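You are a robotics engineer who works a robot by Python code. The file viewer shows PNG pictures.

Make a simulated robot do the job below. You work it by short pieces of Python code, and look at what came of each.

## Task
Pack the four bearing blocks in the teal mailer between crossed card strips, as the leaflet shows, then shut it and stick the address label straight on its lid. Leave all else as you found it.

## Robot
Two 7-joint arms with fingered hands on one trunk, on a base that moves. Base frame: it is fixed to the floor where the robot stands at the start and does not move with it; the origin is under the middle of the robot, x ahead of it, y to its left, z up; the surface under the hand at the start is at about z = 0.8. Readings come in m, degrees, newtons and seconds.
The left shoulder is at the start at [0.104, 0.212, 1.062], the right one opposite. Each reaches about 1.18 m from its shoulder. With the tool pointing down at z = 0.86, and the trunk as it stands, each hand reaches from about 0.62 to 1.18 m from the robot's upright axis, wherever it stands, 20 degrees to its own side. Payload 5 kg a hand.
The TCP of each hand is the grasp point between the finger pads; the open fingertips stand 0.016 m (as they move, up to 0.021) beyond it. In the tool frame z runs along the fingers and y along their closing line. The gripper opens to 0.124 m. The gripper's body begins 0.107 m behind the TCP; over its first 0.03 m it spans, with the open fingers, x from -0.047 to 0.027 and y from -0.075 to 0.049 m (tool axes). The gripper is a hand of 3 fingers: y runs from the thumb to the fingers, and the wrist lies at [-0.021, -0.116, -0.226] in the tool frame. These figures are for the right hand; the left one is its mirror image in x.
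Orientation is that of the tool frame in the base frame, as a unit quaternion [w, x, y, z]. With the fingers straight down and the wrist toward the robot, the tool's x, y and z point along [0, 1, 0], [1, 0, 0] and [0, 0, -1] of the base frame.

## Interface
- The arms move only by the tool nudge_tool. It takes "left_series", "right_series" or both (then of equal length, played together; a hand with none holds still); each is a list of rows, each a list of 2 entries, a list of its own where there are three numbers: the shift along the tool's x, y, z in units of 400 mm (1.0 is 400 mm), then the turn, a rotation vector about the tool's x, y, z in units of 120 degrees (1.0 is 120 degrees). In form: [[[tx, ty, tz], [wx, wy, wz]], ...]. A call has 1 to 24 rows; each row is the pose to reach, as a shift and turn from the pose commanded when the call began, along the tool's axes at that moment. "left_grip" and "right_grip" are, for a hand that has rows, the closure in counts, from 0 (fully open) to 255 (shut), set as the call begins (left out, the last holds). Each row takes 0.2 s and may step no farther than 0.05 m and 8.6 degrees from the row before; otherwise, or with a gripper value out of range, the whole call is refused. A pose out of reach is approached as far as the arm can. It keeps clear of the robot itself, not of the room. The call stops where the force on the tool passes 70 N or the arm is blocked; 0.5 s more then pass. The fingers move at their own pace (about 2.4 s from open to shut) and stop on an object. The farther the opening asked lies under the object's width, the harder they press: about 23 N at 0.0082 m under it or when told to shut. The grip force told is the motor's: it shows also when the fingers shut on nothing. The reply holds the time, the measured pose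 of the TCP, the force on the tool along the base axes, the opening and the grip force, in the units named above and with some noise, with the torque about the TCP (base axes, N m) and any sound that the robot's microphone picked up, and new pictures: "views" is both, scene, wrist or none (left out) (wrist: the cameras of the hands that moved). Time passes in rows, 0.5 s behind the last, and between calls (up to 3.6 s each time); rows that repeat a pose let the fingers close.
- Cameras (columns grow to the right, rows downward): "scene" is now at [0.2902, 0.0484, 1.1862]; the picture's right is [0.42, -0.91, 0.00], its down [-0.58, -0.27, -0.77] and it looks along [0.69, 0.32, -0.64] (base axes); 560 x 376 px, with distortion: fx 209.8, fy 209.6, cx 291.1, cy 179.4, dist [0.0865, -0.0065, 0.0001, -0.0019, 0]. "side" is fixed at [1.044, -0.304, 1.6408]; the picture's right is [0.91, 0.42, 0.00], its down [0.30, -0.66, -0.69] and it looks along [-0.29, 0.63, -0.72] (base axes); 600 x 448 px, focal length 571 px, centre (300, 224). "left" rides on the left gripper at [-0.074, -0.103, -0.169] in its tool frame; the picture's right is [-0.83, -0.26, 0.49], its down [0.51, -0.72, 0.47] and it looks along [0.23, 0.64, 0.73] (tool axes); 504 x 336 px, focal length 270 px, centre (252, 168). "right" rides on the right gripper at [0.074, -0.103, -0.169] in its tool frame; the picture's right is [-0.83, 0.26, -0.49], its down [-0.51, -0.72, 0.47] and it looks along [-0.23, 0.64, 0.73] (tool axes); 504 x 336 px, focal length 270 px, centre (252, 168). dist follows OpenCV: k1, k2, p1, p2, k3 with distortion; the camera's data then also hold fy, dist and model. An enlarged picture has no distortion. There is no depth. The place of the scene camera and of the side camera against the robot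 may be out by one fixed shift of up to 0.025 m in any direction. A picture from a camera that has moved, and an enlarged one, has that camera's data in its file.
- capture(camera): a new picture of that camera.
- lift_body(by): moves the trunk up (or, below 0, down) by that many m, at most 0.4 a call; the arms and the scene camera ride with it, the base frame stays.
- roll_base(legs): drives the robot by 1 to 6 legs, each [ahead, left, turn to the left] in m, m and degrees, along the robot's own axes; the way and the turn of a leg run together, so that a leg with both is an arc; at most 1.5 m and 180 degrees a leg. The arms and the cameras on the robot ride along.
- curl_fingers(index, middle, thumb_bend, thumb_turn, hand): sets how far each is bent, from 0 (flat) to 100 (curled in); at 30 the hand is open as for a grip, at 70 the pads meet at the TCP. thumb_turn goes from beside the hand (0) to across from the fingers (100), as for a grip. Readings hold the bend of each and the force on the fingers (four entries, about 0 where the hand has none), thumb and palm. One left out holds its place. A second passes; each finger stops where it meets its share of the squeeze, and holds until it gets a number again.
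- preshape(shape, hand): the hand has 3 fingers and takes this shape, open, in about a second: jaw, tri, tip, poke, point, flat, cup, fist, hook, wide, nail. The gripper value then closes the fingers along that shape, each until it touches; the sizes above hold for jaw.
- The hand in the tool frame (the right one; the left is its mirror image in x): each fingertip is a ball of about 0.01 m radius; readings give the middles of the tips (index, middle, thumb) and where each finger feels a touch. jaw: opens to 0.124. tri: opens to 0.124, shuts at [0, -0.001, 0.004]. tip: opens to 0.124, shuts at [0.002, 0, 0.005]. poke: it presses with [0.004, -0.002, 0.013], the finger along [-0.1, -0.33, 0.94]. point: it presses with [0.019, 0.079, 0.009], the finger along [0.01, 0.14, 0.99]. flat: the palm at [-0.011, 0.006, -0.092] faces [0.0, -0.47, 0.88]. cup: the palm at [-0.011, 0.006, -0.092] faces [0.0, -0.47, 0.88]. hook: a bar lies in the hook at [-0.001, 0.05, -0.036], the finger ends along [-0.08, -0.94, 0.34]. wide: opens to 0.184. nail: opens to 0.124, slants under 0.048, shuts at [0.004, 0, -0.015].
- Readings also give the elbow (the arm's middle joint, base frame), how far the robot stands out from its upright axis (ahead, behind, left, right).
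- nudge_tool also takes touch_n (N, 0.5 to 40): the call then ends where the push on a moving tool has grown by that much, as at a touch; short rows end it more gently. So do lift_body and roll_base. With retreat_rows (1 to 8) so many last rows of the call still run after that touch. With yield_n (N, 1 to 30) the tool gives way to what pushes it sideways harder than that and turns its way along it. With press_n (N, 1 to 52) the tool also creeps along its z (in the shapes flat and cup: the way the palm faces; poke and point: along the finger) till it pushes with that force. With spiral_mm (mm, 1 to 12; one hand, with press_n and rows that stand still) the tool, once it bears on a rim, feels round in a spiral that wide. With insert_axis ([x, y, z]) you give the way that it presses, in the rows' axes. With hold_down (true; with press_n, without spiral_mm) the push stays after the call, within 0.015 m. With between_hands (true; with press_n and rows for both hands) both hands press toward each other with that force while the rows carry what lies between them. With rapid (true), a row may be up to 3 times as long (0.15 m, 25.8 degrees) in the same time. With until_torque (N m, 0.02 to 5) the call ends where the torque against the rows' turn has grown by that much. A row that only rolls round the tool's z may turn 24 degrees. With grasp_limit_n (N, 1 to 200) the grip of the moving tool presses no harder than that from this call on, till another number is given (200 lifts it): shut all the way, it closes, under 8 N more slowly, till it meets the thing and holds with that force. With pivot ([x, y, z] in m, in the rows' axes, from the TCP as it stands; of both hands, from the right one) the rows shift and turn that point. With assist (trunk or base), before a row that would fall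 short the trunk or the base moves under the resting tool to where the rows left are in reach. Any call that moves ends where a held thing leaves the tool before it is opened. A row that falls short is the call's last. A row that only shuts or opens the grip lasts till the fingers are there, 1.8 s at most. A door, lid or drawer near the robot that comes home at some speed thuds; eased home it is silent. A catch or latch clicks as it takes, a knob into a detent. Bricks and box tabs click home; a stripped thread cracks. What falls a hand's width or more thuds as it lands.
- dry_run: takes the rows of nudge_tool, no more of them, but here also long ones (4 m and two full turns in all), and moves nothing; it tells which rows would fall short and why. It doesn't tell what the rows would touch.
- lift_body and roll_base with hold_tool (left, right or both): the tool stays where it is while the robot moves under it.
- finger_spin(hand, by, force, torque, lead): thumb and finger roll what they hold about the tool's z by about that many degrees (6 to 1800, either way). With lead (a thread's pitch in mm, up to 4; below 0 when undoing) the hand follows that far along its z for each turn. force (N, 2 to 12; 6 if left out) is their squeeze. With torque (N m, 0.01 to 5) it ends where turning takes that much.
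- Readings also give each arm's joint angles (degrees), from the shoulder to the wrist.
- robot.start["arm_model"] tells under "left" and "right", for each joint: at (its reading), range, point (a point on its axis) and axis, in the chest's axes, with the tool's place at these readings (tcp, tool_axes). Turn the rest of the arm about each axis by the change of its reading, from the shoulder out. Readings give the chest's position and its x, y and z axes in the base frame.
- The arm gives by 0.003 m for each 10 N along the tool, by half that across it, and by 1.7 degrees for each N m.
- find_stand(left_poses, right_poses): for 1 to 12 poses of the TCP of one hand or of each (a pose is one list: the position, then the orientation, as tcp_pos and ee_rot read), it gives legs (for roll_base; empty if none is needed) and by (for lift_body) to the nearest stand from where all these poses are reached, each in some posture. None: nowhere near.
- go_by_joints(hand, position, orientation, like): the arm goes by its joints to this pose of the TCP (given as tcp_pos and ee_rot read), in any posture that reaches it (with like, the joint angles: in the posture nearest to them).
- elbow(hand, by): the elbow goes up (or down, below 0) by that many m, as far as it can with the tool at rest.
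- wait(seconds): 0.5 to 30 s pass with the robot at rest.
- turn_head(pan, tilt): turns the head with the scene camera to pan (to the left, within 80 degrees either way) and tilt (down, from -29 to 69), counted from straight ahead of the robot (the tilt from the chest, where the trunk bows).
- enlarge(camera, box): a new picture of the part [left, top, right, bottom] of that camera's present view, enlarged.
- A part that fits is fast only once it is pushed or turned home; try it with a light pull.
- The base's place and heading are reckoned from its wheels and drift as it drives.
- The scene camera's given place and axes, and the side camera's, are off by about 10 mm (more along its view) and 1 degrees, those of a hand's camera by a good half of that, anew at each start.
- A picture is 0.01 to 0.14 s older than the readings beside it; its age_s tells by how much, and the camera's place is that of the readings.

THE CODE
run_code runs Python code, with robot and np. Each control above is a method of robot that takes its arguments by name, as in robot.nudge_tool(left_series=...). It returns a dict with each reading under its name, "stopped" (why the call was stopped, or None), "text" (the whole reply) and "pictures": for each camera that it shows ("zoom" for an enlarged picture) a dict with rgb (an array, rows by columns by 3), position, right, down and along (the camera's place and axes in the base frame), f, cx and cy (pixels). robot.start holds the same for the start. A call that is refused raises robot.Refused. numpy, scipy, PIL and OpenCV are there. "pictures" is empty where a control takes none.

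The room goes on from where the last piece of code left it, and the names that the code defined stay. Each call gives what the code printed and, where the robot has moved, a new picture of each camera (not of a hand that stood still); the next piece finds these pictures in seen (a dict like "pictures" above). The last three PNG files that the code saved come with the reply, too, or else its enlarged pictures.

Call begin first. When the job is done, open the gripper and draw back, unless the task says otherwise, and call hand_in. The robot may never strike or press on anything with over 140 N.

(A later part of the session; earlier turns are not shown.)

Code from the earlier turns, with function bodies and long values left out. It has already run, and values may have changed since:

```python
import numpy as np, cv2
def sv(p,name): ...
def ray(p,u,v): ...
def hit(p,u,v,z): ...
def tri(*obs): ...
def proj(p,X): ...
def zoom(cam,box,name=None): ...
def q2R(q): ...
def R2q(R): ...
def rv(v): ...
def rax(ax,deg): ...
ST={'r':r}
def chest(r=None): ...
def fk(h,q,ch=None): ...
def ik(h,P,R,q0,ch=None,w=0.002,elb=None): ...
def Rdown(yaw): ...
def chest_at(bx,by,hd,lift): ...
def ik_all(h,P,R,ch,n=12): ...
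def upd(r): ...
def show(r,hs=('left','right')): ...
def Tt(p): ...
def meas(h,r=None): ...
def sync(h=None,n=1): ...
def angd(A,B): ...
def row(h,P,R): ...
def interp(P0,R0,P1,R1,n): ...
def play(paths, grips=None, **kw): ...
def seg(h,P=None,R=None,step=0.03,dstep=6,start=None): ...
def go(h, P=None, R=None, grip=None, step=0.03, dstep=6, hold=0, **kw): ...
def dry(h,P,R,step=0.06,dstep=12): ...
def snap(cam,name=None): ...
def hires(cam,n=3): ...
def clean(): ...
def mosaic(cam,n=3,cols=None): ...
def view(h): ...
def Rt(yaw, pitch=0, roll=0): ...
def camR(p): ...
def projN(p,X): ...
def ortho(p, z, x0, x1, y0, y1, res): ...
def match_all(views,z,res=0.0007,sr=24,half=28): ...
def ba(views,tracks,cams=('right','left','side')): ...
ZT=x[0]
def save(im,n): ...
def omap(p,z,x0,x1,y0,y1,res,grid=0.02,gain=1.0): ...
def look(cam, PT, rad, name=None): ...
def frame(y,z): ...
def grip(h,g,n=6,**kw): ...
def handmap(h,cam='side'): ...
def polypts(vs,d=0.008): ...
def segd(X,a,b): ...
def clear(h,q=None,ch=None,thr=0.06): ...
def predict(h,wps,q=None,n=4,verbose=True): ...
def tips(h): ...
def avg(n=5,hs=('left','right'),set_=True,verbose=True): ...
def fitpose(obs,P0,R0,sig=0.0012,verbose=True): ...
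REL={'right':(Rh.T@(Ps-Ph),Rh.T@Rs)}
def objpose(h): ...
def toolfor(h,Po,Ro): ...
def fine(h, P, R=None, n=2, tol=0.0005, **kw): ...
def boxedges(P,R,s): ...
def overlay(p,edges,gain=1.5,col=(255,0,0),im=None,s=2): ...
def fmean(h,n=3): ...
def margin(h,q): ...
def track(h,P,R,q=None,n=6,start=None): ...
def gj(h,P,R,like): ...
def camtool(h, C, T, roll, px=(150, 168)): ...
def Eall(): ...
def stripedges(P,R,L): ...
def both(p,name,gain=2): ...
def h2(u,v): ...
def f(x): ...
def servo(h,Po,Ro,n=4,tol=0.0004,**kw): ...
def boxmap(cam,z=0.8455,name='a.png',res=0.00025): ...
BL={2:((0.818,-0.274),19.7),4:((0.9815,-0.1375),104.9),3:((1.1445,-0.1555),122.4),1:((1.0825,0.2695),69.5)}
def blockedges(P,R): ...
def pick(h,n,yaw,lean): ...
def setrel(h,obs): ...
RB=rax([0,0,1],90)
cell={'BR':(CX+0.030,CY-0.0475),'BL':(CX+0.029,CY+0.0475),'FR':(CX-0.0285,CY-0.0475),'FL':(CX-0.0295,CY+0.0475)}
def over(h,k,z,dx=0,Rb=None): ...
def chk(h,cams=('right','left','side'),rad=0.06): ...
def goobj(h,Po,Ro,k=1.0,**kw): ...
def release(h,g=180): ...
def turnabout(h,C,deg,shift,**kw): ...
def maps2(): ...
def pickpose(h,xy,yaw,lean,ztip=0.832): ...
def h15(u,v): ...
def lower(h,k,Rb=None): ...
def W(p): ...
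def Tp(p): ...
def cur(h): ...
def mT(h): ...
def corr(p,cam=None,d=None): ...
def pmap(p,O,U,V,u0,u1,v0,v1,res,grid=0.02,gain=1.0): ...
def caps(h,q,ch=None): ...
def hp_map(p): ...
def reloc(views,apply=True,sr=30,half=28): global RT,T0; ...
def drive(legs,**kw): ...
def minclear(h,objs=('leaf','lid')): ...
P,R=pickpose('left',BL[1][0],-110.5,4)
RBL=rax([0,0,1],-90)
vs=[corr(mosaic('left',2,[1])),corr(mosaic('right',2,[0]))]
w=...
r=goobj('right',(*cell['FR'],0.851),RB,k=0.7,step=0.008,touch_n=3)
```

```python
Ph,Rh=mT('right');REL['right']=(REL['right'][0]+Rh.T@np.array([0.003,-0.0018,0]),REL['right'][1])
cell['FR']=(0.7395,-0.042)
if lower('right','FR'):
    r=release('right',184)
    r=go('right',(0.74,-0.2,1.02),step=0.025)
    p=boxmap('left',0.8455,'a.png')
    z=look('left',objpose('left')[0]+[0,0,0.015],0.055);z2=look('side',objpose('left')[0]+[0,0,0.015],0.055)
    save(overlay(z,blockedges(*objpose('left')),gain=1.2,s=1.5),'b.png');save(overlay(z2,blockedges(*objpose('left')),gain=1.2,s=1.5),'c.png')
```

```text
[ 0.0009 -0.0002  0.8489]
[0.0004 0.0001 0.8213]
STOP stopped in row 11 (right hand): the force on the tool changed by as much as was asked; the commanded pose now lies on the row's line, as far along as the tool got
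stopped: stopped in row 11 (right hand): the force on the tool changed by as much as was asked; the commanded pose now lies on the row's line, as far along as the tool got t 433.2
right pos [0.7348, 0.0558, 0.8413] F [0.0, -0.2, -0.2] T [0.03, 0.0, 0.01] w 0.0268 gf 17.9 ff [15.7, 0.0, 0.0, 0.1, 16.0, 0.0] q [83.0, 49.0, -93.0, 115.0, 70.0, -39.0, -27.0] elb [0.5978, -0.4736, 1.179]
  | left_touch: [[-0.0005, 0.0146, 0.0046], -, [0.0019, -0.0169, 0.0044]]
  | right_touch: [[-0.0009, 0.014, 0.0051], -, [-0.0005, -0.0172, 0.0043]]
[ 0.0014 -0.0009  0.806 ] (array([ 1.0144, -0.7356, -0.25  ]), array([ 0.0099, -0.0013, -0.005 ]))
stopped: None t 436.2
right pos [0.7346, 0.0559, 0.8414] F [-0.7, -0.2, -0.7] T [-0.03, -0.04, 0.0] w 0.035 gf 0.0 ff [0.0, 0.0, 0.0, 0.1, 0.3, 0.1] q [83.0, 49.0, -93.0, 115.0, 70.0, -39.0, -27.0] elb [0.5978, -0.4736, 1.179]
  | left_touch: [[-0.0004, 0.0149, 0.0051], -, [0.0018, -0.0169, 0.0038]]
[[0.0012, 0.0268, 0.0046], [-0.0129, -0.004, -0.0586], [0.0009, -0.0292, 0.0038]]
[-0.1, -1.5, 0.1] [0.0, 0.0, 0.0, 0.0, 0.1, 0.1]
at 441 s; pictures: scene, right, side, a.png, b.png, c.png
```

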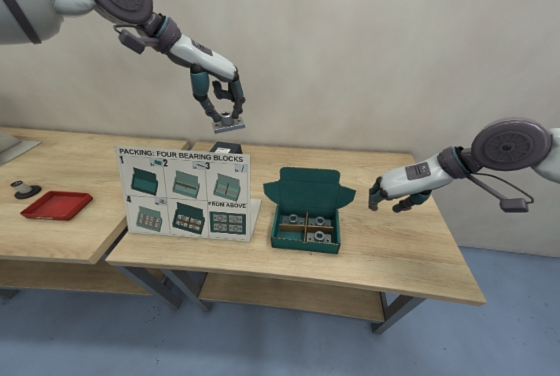

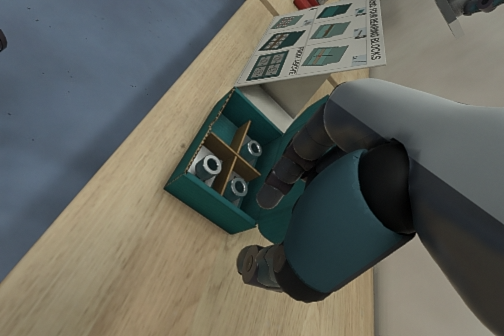

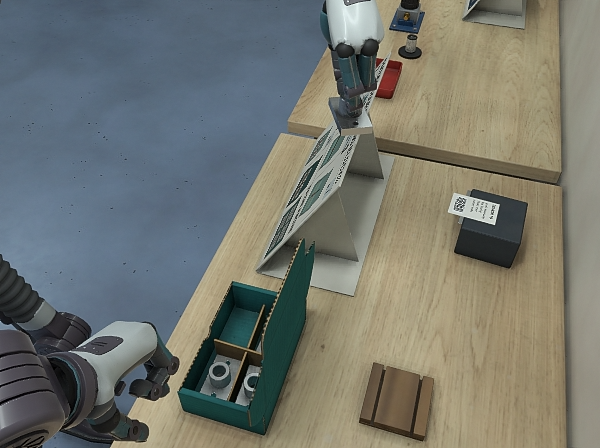

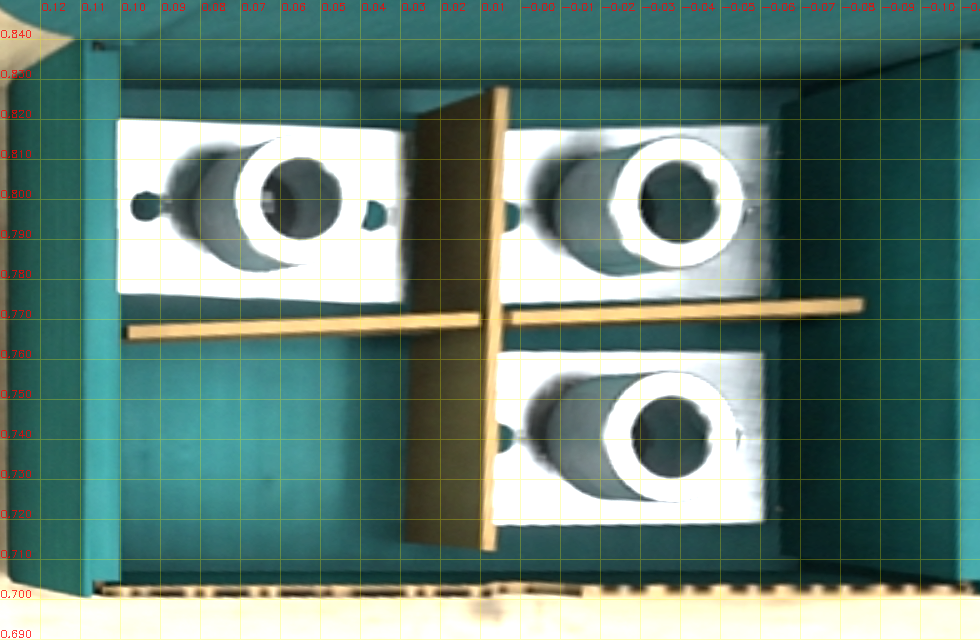

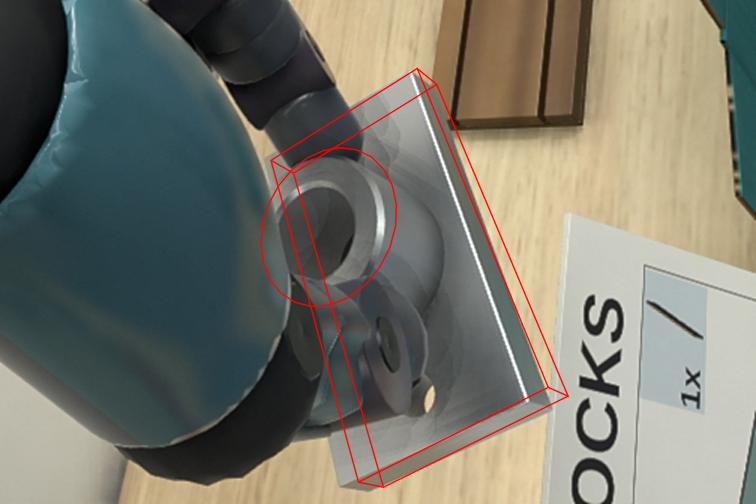

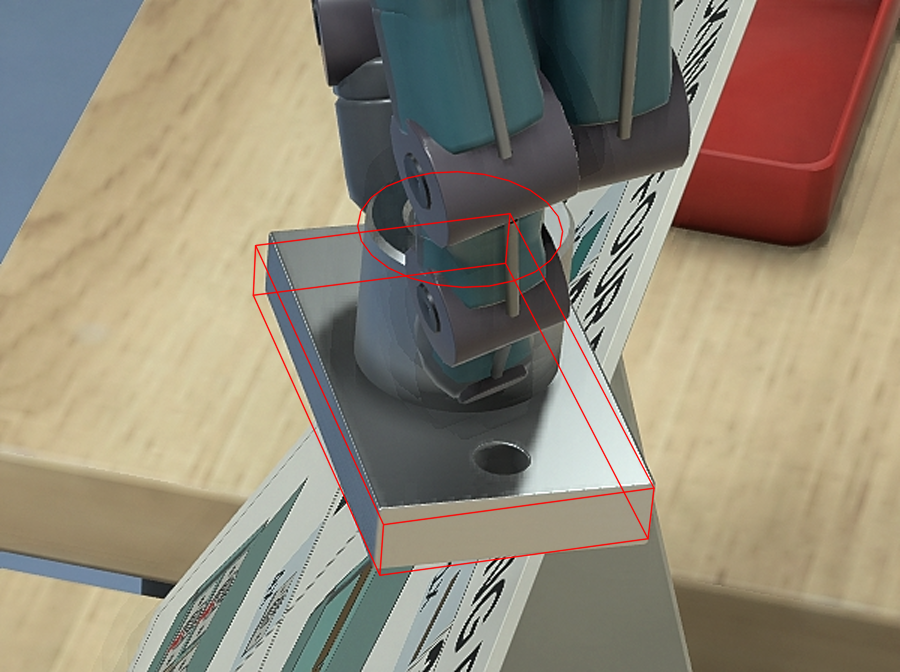

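```python
obs=[(z,(-0.04,-0.0225,0.01),h15(529,401)),(z,(-0.04,-0.0225,0),h15(551,409)),(z,(0.04,-0.0225,0.01),h15(413,72)),(z,(-0.04,0.0225,0.01),h15(343,488)),
(z2,(0.04,-0.0225,0.01),h15(380,507)),(z2,(0.04,0.0225,0.01),h15(652,484)),(z2,(0.04,-0.0225,0),h15(376,557)),(z2,(0.04,0.0225,0),h15(646,536)),(z2,(-0.04,-0.0225,0.01),h15(270,233))]
print(objpose('left')[0]);setrel('left',obs)
Rv=Rt(60,5,0);Pv=np.array((0.74,-0.26,1.22))-Rv@np.array([0.074,-0.103,-0.169]);print(Pv)
r=go('right',(0.78,-0.26,1.06));r=go('right',Pv,Rv)
cell['FL']=(0.7375,0.0555)
w=[toolfor('left',(0.74,0.1,1.13),RBL),toolfor('left',(0.735,0.056,1.0),RBL),over('left','FL',0.90,Rb=RBL),over('left','FL',0.872,Rb=RBL)]
predict('left',w+[over('left','FL',0.805,Rb=RBL)])
```

```text
[0.8591 0.235  1.1609]
P [0.8604 0.2364 1.1614] rot deg [-1.54  1.14 -2.31] +- [0.3  0.29 0.17] cam off ['left', 'side'] [ 0.8 -0.1 -0.1 -0.8  0.1  0.1] res [ 0.6  0.6  0.3 -0.1 -1.  -0.1 -0.  -0.5  0.1 -0.2  0.7  0.1 -0.7  0.8 -0.4 -0.4  0.4 -0.4]
[ 0.848  -0.2209  1.0427]
[0.736 0.097 1.165] err 0.000 0.0 [ 139.   53. -118.  122.  119.  -44.  -35.] elb [0.5  0.58 1.47] []
[0.731 0.053 1.035] err 0.000 0.0 [ 131.   45. -126.  122.  104.  -29.  -26.] elb [0.56 0.54 1.45] []
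[0.734 0.052 0.935] err 0.000 0.0 [ 123.   41. -131.  119.   95.  -21.  -23.] elb [0.59 0.51 1.4 ] []
[0.734 0.052 0.907] err 0.000 0.0 [ 121.   40. -132.  117.   92.  -19.  -22.] elb [0.6  0.51 1.39] []
[0.734 0.052 0.84 ] err 0.000 0.0 [ 115.   38. -134.  113.   85.  -15.  -19.] elb [0.61 0.49 1.35] [(0.059, 'wrist', 'lid')]
at 444 s; pictures: scene, right, side
```

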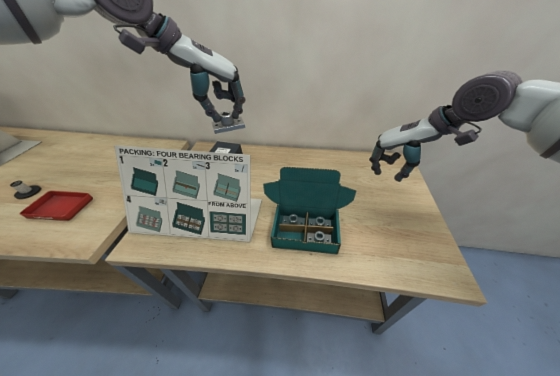

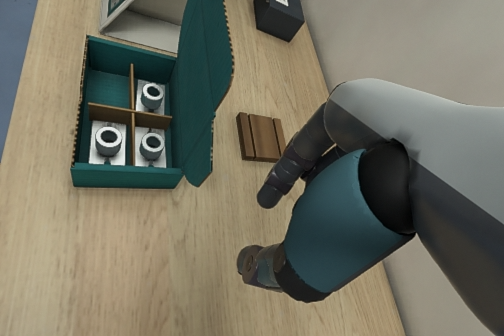

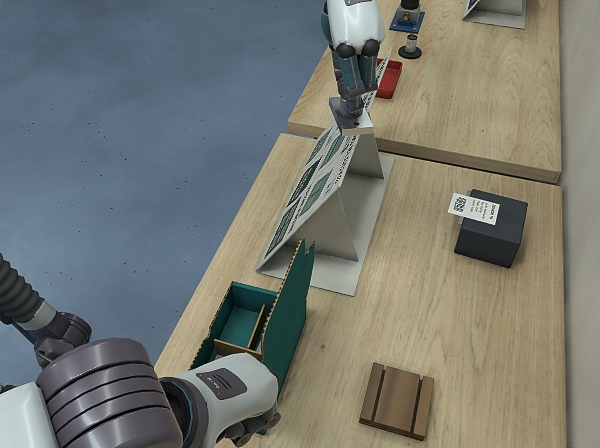

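```python
r=go('left',*w[0],step=0.025);r=upd(robot.elbow(hand='left',by=-0.13));show(r,['left'])
predict('left',w[1:]+[over('left','FL',0.805,Rb=RBL)])
for x_ in w[1:-1]: r=go('left',*x_,step=0.02)
r=go('left',*w[-1],step=0.012,touch_n=4)
r=goobj('left',(*cell['FL'],0.851),RBL,k=0.7,step=0.008,touch_n=3);show(r,['left']);print(objpose('left')[0]-[*cell['FL'],0],clear('left'))
zs=chk('left',('left','right'))
```

```text
stopped: None t 447.9
left pos [0.7155, 0.1929, 1.1646] F [-0.5, 0.9, -1.0] T [0.01, 0.05, 0.0] w 0.0287 gf 18.0 ff [15.8, 0.0, 0.0, 0.0, 15.5, 0.1] q [111.0, 56.0, -84.0, 122.0, 105.0, -61.0, -27.0] elb [0.4317, 0.6566, 1.3413]
  | left_touch: [[0.0004, 0.0158, 0.0051], -, [0.0021, -0.0168, 0.0033]]
[0.731 0.053 1.035] err 0.000 0.0 [102.  52. -91. 122.  91. -51. -22.] elb [0.54 0.57 1.29] []
[0.734 0.052 0.935] err 0.000 0.0 [ 95.  50. -95. 119.  84. -45. -24.] elb [0.54 0.56 1.24] []
[0.734 0.052 0.907] err 0.000 0.0 [ 93.  50. -96. 117.  82. -43. -25.] elb [0.54 0.56 1.23] []
[0.734 0.052 0.84 ] err 0.000 0.0 [ 88.  48. -99. 113.  78. -39. -27.] elb [0.54 0.55 1.2 ] [(0.059, 'wrist', 'lid')]
stopped: None t 454.3
left pos [0.7186, 0.1467, 0.8843] F [0.0, -1.4, -2.1] T [0.01, 0.02, -0.01] w 0.0287 gf 18.0 ff [15.5, 0.0, 0.1, 0.1, 15.2, 0.0] q [90.0, 49.0, -96.0, 116.0, 80.0, -42.0, -26.0] elb [0.4653, 0.6202, 1.2132]
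  | left_touch: [[-0.0006, 0.0145, 0.0047], -, [0.0021, -0.0165, 0.0024]]
[ 0.0002 -0.0004  0.8498] [(0.059, 'wrist', 'lid')]
at 454 s; pictures: scene, left, side, a.png, b.png
```

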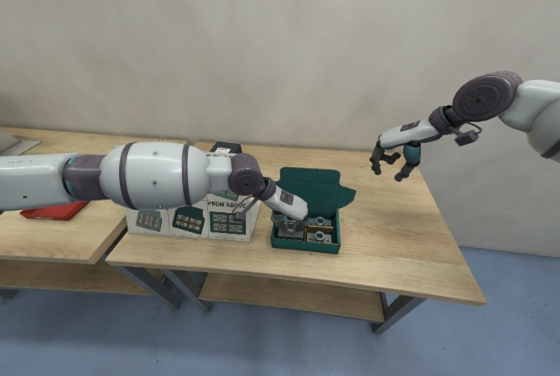

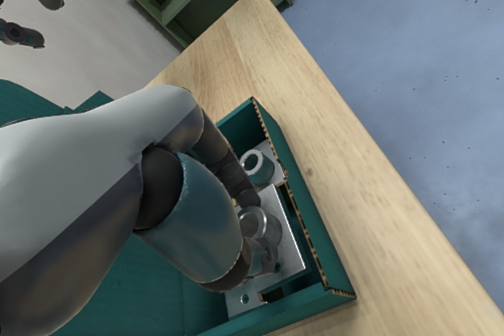

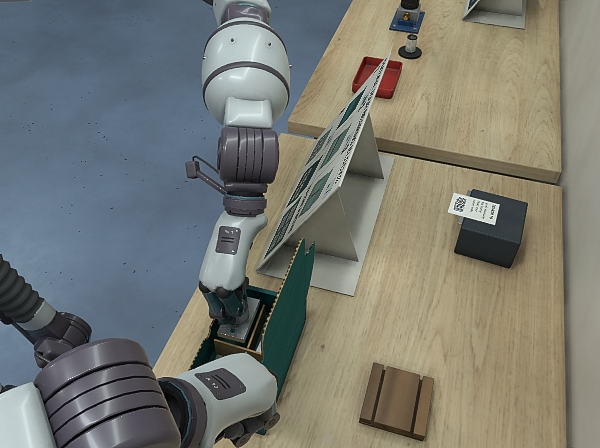

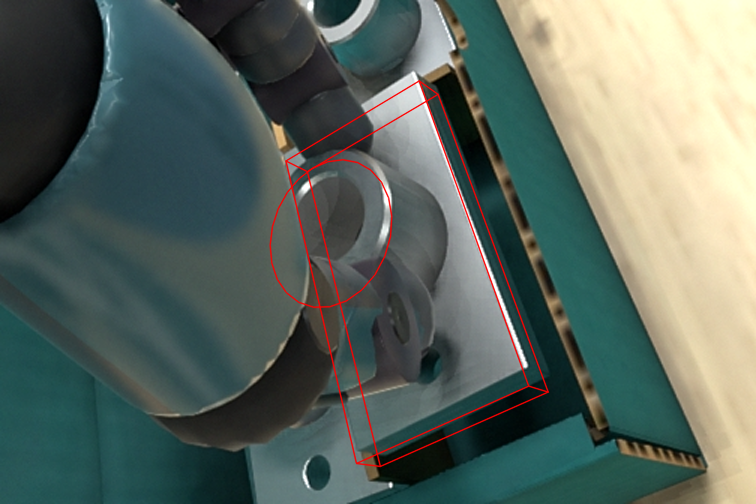

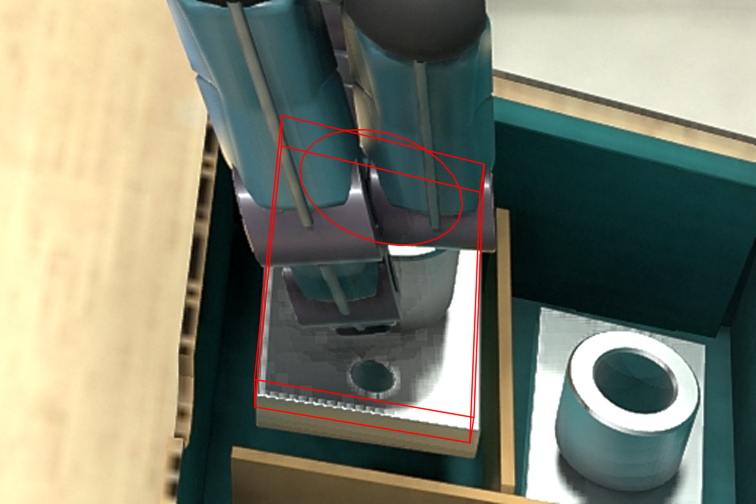

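```python
Ph,Rh=mT('left');REL['left']=(REL['left'][0]+Rh.T@np.array([0.001,-0.0025,0]),REL['left'][1])
cell['FL']=(0.7365,0.055);h='left';k='FL'
r=goobj(h,(*cell[k],0.849),RBL,k=0.6,step=0.003,hold=1);print(objpose(h)[0]-[*cell[k],0])
r=goobj(h,(*cell[k],0.814),RBL,k=0.6,step=0.005,touch_n=2.5);print(objpose(h)[0]-[*cell[k],0])
if not r['stopped']:
    r=goobj(h,(0.7415,0.055,0.814),RBL,k=0.6,step=0.0015,touch_n=2.5);print(objpose(h)[0])
    cell[k]=(0.740,0.055)
    e=np.array([*cell[k],0.801])-objpose(h)[0]
    r=go(h,cur(h)[0]+e*[0.6,0.6,1],step=0.002,touch_n=2.5);show(r,[h]);print(objpose(h)[0],fmean(h,2))
    if objpose(h)[0][2]<0.811:
        r=release('left',184)
        r=go('left',(0.70,0.06,1.13),step=0.03)
        Rv=Rt(-30,25,0);Pv=np.array((0.76,0.02,1.33))-Rv@np.array([-0.074,-0.103,-0.169])
        r=go('left',Pv,Rv)
        p=boxmap('left',0.8455,'a.png');save(omap(p,0.864,0.69,0.85,-0.115,0.13,0.00025,grid=0.01,gain=1.8),'b.png');save(omap(p,0.814,0.69,0.85,-0.115,0.13,0.00025,grid=0.01,gain=1.0),'c.png')
```

```text
[ 0.0007 -0.0003  0.8492]
[-0.0004 -0.0004  0.8128]
[0.7419 0.0541 0.8141]
STOP stopped in row 7 (left hand): the force on the tool changed by as much as was asked; the commanded pose now lies on the row's line, as far along as the tool got
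stopped: stopped in row 7 (left hand): the force on the tool changed by as much as was asked; the commanded pose now lies on the row's line, as far along as the tool got t 460.0
left pos [0.721, 0.1496, 0.8397] F [0.1, -0.3, 0.0] T [-0.01, 0.02, 0.0] w 0.0289 gf 18.4 ff [15.4, 0.0, 0.0, 0.1, 15.3, 0.0] q [87.0, 48.0, -98.0, 113.0, 79.0, -39.0, -28.0] elb [0.4649, 0.6139, 1.1977]
  | left_touch: [[-0.0004, 0.0152, 0.0052], -, [0.0024, -0.0175, 0.0036]]
[0.7415 0.0551 0.8052] (array([-0.1026,  0.7694, -0.25  ]), array([-0.0502,  0.0014,  0.01  ]))
stopped: None t 462.7
left pos [0.7209, 0.1495, 0.8399] F [0.0, 0.3, 0.4] T [-0.01, 0.03, -0.02] w 0.0331 gf 0.0 ff [0.2, 0.0, 0.0, 0.0, 0.2, 0.0] q [87.0, 48.0, -98.0, 113.0, 79.0, -39.0, -28.0] elb [0.4649, 0.6139, 1.1977]
[[-0.0017, 0.0237, 0.005], [0.0124, -0.0019, -0.0722], [0.0012, -0.0281, 0.0023]]
[0.5, 0.1, 0.1] [0.1, 0.0, 0.1, 0.0, 0.1, 0.0]
at 470 s; pictures: scene, left, side, a.png, b.png, c.png
```

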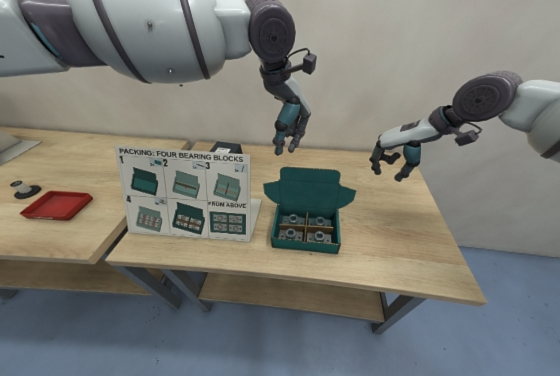

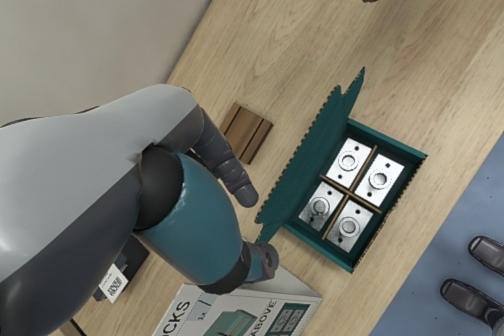

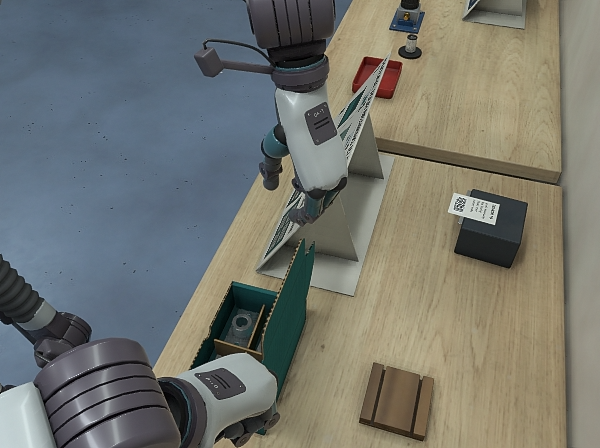

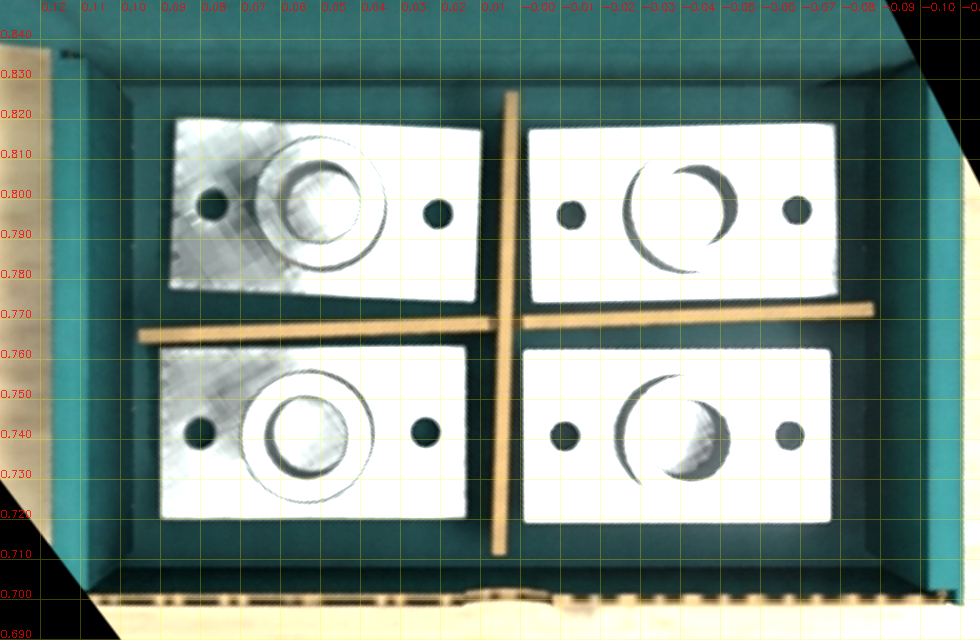

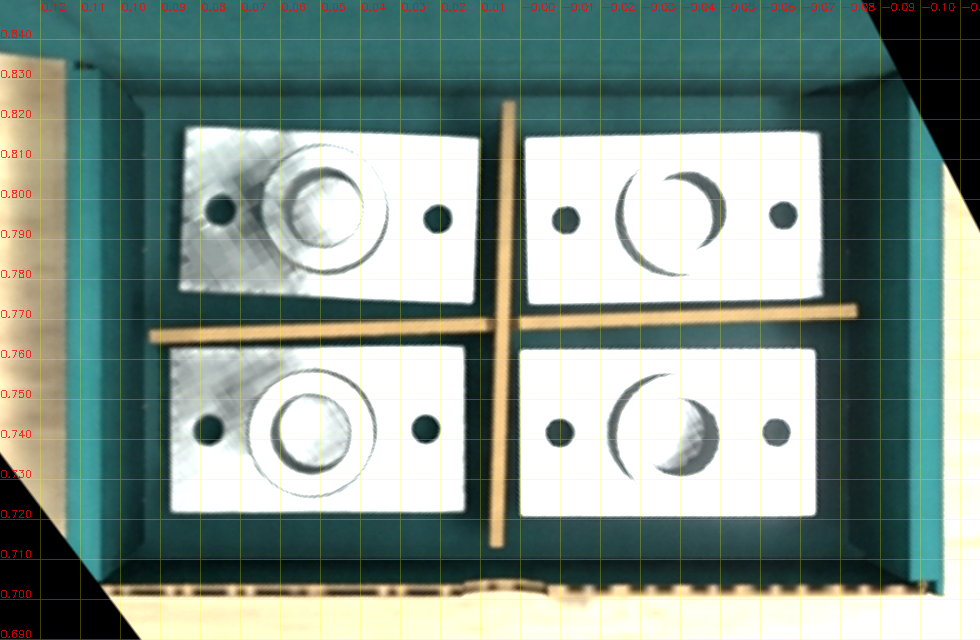

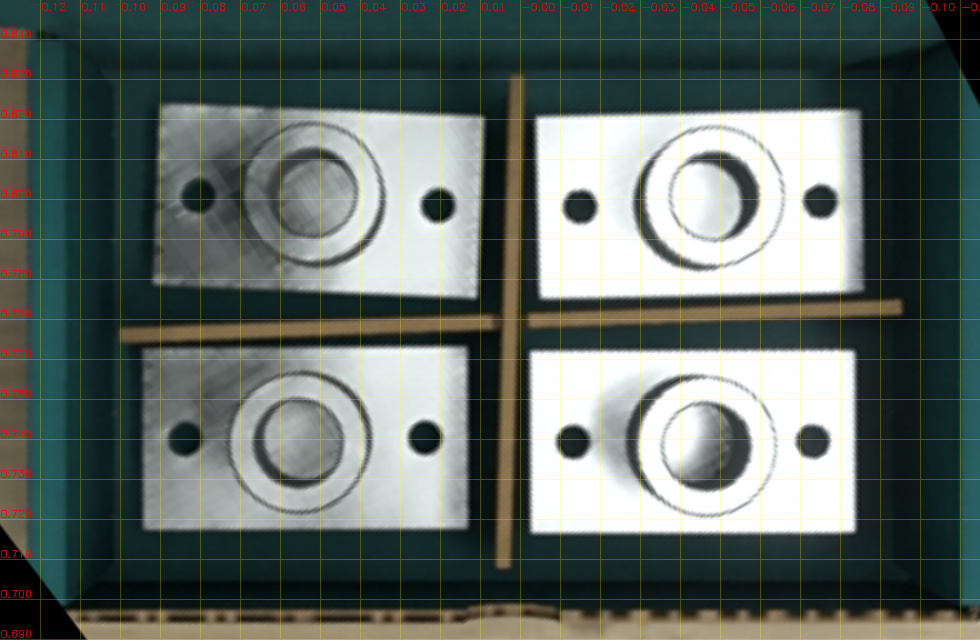

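```python
upd(robot.wait(seconds=1))
vs=[corr(mosaic('left',2,[1])),corr(mosaic('right',2,[0]))]
reloc(vs[:1],apply=False);reloc(vs[1:],apply=False);reloc(vs);clean()
r=go('left',(0.72,0.22,1.2),Rt(-25,15,0))
upd(robot.preshape(shape='poke',hand='right'));r=upd(robot.preshape(shape='poke',hand='left'));print(r['right_fingertips'],r['right_bend'],r['left_fingertips'])
Rp=frame([0,0,-1],[0,1,-0.35])
predict('right',[((0.88,-0.27,1.02),Rp),((0.86,-0.13,0.94),Rp)],n=10);print(dry('right',(0.88,-0.27,1.02),Rp))
Rp2=frame([1,0,-1],[0,1,-0.35])
predict('right',[((0.88,-0.27,1.02),Rp2),((0.86,-0.13,0.94),Rp2)],n=10);print(dry('right',(0.88,-0.27,1.02),Rp2))
```

```text
reloc n 135 shift mm [ 1.5 -1.7] deg -0.04 med 0.22760050314940547
reloc n 100 shift mm [ 1.7 -3.1] deg -0.06 med 0.0518820820431115
reloc n 235 shift mm [ 1.5 -2.3] deg -0.01 med 0.47898566097348544
[[0.0055, 0.0, 0.0043], [-0.0127, -0.0037, -0.0561], [0.0083, -0.0031, -0.0497]] [71.0, 93.0, 100.0, 100.0] [[-0.0035, 0.0143, 0.0067], [0.0131, -0.0043, -0.0493], [-0.0519, 0.045, -0.0372]]
[ 0.88 -0.27  1.02] err 0.000 0.0 [100.  65. -93.  93. 118. -65. 109.] elb [ 0.46 -0.62  1.29] []
[ 0.86 -0.13  0.94] err 0.000 0.0 [ 95.  56. -98.  99. 109. -52. 122.] elb [ 0.52 -0.58  1.25] [(0.038, 'thumb', 'lid')]
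every row is in reach
right fingertips at the last pose, as now bent (base frame): [[0.908, -0.152, 1.018], [0.897, -0.209, 1.042], [0.917, -0.2, 1.04]]
[ 0.88 -0.27  1.02] err 0.000 0.0 [ 91.  72. -90. 102. 115. -33.  70.] elb [ 0.4  -0.65  1.27] []
[ 0.86 -0.13  0.94] err 0.000 0.0 [ 90.  62. -99. 108.  84. -21. 102.] elb [ 0.47 -0.61  1.24] [(0.029, 'thumb', 'lid')]
every row is in reach
right fingertips at the last pose, as now bent (base frame): [[0.907, -0.15, 1.021], [0.899, -0.212, 1.032], [0.912, -0.199, 1.044]]
at 477 s; pictures: scene, right, left, side, 667_zoom.png, 668_zoom.png, 669_zoom.png
```

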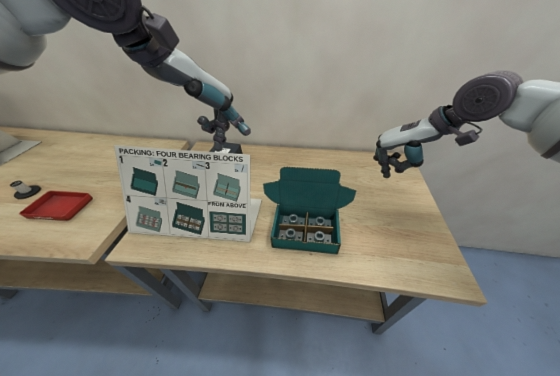

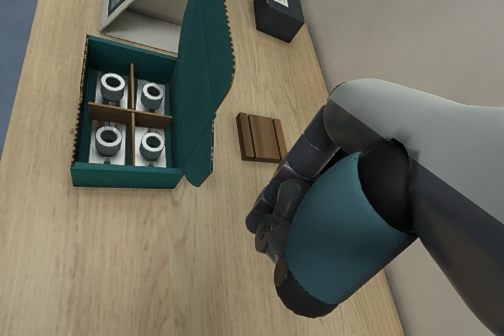

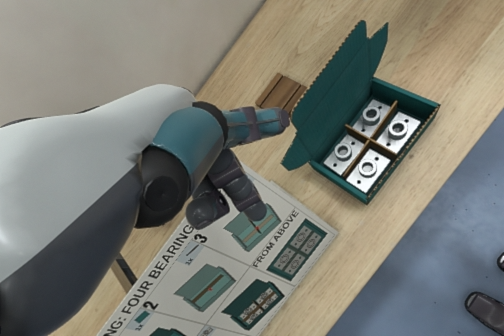

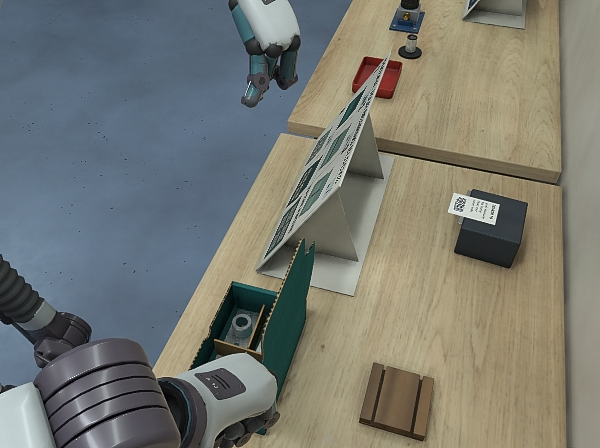

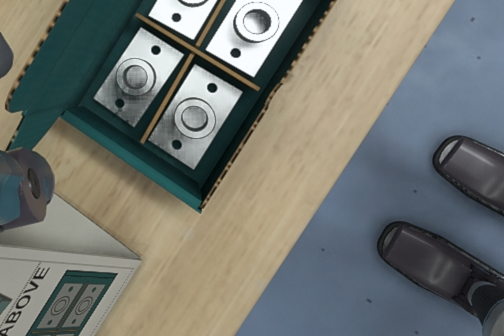

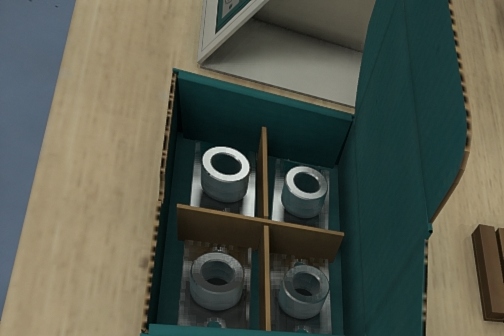

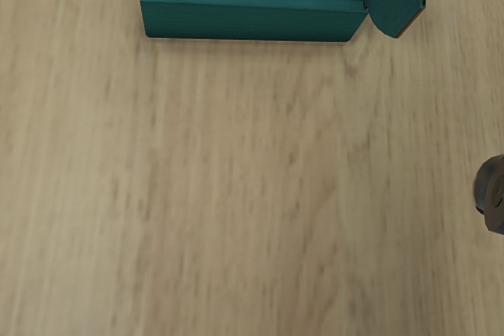

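```python
def tipgo(h,X,R,idx=0,**kw):
    t=np.array(ST['r'][h+'_fingertips'][idx]);return go(h,np.array(X)-R@t,R,**kw)
r=go('right',(0.88,-0.27,1.02),Rp,dstep=5);show(r,['right'])
r=tipgo('right',(0.862,-0.2,0.94),Rp,step=0.02)
r=tipgo('right',(0.855,-0.128,0.94),Rp,step=0.015);print(tips('right'),ST['r']['left_fingertips'])
z=look('side',(0.85,-0.15,0.94),0.1,'a.png')
r=tipgo('right',(0.824,-0.126,0.94),Rp,step=0.005);print(tips('right')[0],fmean('right'))
z=look('left',(0.82,-0.02,0.95),0.14,'b.png');z=look('scene',(0.82,-0.02,0.95),0.16,'c.png')
```

```text
stopped: None t 484.3
right pos [0.9034, -0.1547, 1.0199] F [0.6, 0.2, 0.2] T [-0.02, -0.01, 0.0] w 0.0 gf 0.1 ff [0.1, 0.0, 0.0, 0.0, 0.0, 0.0] q [98.0, 65.0, -92.0, 93.0, 118.0, -66.0, 109.0] elb [0.5333, -0.5598, 1.2853]
[[ 0.8524 -0.126   0.9405]
 [ 0.8343 -0.1819  0.9637]
 [ 0.8553 -0.176   0.9611]] [[-0.0013, 0.0141, 0.0069], [0.0135, -0.0045, -0.0564], [-0.0519, 0.0452, -0.0369]]
[ 0.8225 -0.127   0.9409] (array([ 1.7579, -0.9654,  0.4   ]), array([0.0203, 0.0008, 0.01  ]))
at 491 s; pictures: scene, right, side, a.png, b.png, c.png
```

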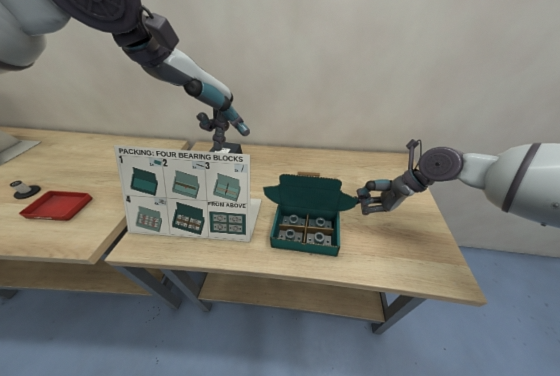

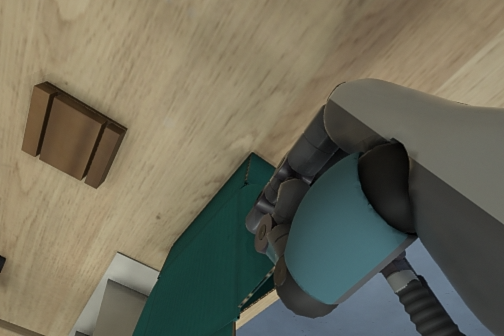

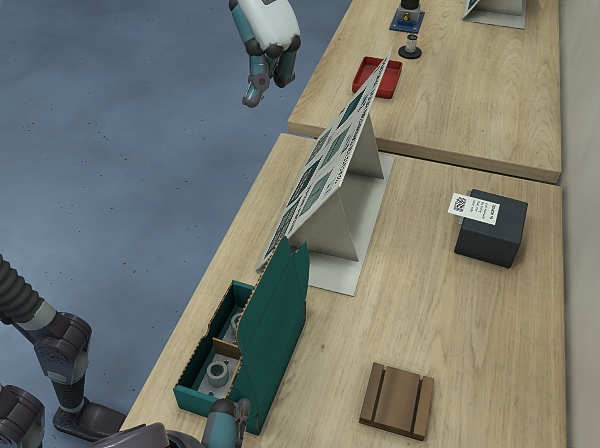

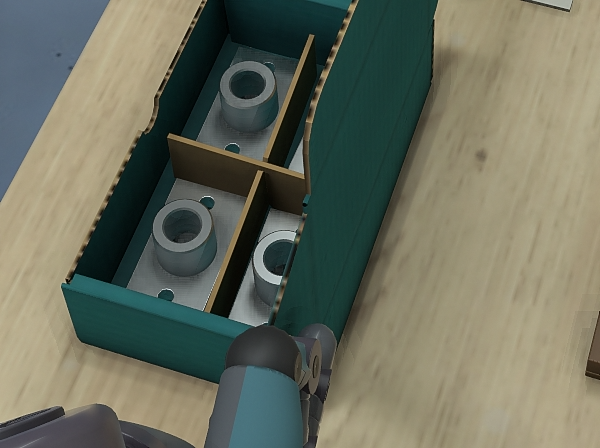

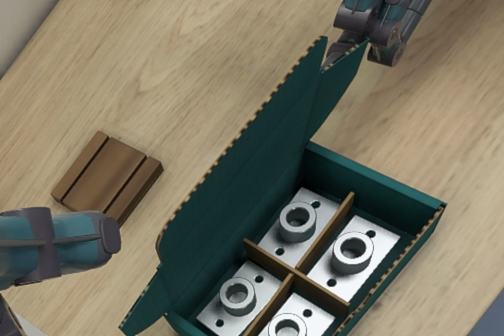

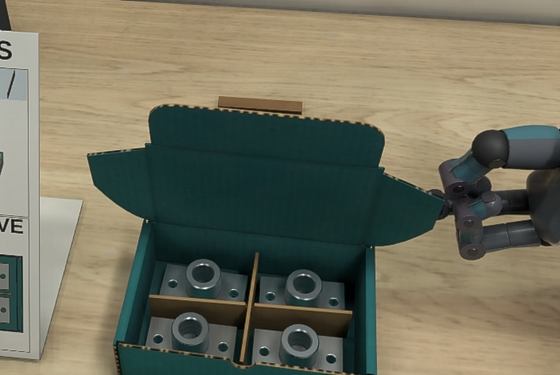

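```python
za=look('side',(0.8,0.0,0.93),0.16)
r=tipgo('right',(0.86,-0.135,0.94),Rp,step=0.008)
r=tipgo('right',(0.87,-0.24,0.96),Rp,step=0.02)
upd(robot.preshape(shape='jaw',hand='left'));upd(robot.wait(seconds=1))
zb=look('side',(0.8,0.0,0.93),0.16);save(np.hstack([za['rgb'],zb['rgb']]),'a.png')
zl=look('left',(0.8,0.0,0.93),0.16,'b.png')
save(omap(zl,0.864,0.68,0.85,-0.125,0.135,0.0003,grid=0.01,gain=1.8),'c.png')
```

```text
at 497 s; pictures: scene, right, left, side, a.png, b.png, c.png
```

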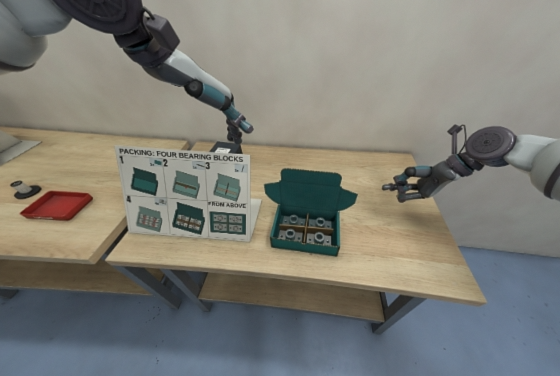

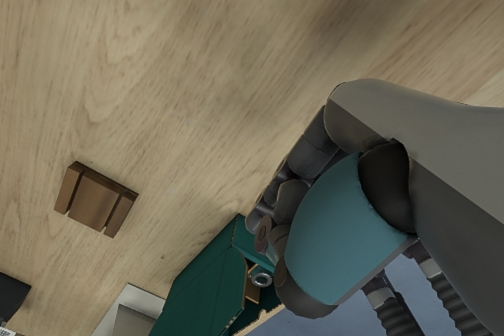

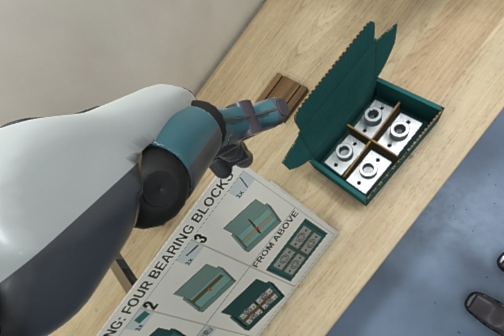

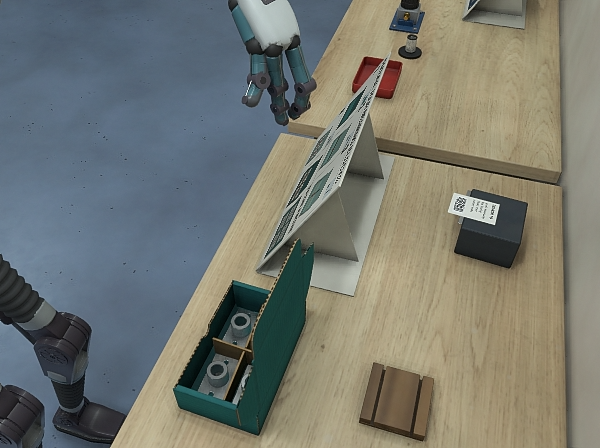

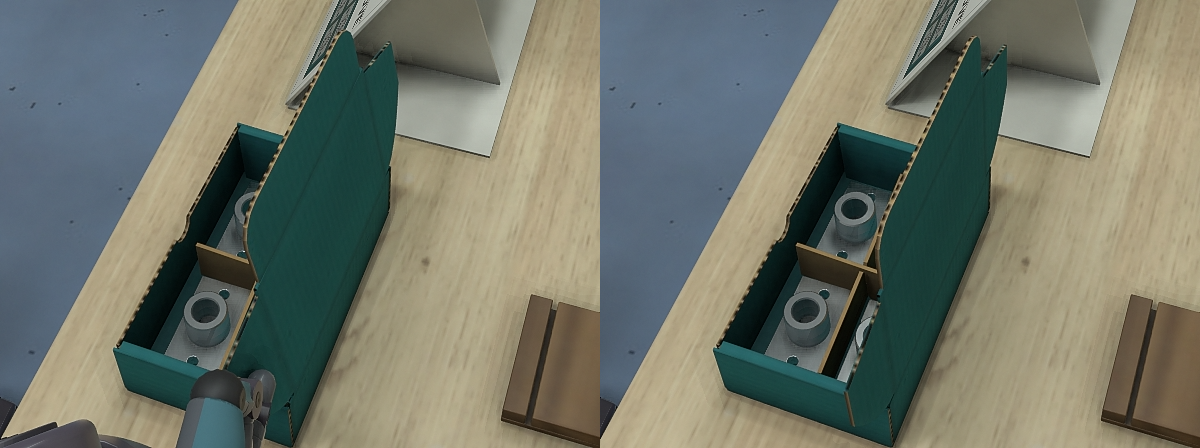

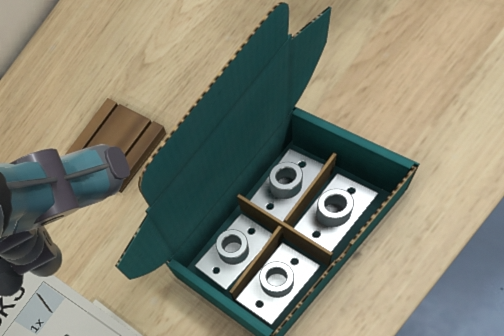

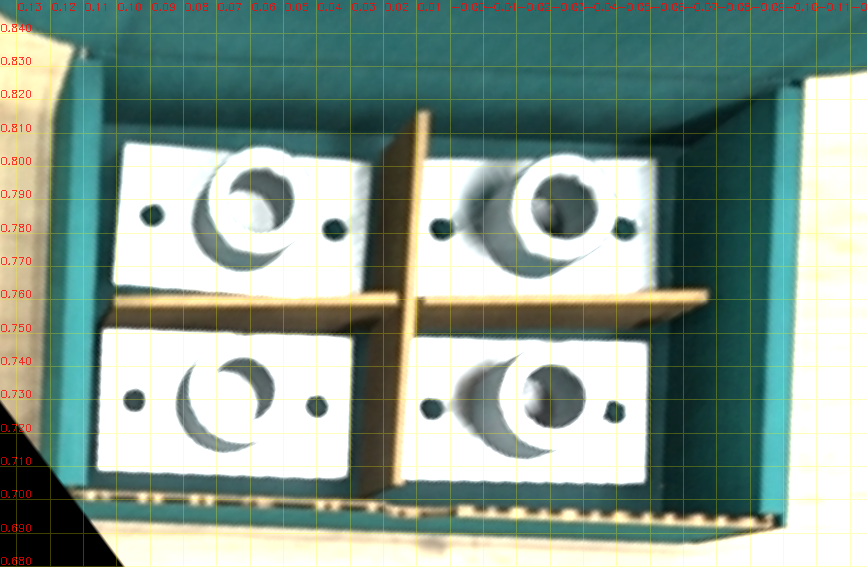

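```python
r=upd(robot.wait(seconds=1));print({k:v for k,v in r.items() if k.startswith('left')})
r=grip('left',0,n=8);print(r['left_bend'],r['left_fingertips'],r['left_grip_width'])
r=upd(robot.curl_fingers(hand='left',index=30,middle=30,thumb_bend=30,thumb_turn=100));print(r['left_bend'],r['left_fingertips'],r['left_finger forces'])
r=upd(robot.wait(seconds=2));print(r['left_bend'],r['left_fingertips'])
z=look('side',mT('left')[0]+[0,0,0.05],0.13,'a.png');z=look('scene',mT('left')[0]+[0,0,0.05],0.13,'b.png')
```

```text
{'left_tcp_pos': [0.6848, 0.3104, 1.1998], 'left_ee_rot': [-0.106, 0.8, 0.585, -0.079], 'left_force': [0.0, -1.0, -0.4], 'left_mean force': [-0.03, 0.26, -0.17], 'left_wrist_torque': [-0.03, -0.01, -0.02], 'left_grip_width': 0.0529, 'left_grasp_force': 0.1, 'left_shape': 'jaw', 'left_bend': [31.0, 30.0, 0.0, 0.0], 'left_finger forces': [0.0, 0.1, 0.0, 0.0, 0.0, 0.0], 'left_fingertips': [[-0.0091, 0.0695, 0.0049], [0.0144, 0.0711, 0.0043], [-0.0574, 0.0487, -0.0442]], 'left_joint angles': [122.8, 64.9, -90.1, 126.8, 89.9, -79.5, 38.0], 'left_elbow': [0.3614, 0.6832, 1.3884]}
[31.0, 30.0, 0.0, 0.0] [[-0.0091, 0.0695, 0.0049], [0.0144, 0.0711, 0.0043], [-0.0565, 0.0487, -0.0425]] 0.0529
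[31.0, 30.0, 33.0, 40.0] [[-0.0081, 0.0691, 0.0038], [0.0144, 0.0711, 0.0043], [-0.0829, 0.0017, -0.0213]] [0.0, 0.0, 0.0, 0.0, 0.1, 0.0]
[31.0, 30.0, 33.0, 79.0] [[-0.0081, 0.0691, 0.0038], [0.0144, 0.0711, 0.0043], [-0.042, -0.0754, -0.0026]]
at 507 s; pictures: scene, left, side, a.png, b.png
```

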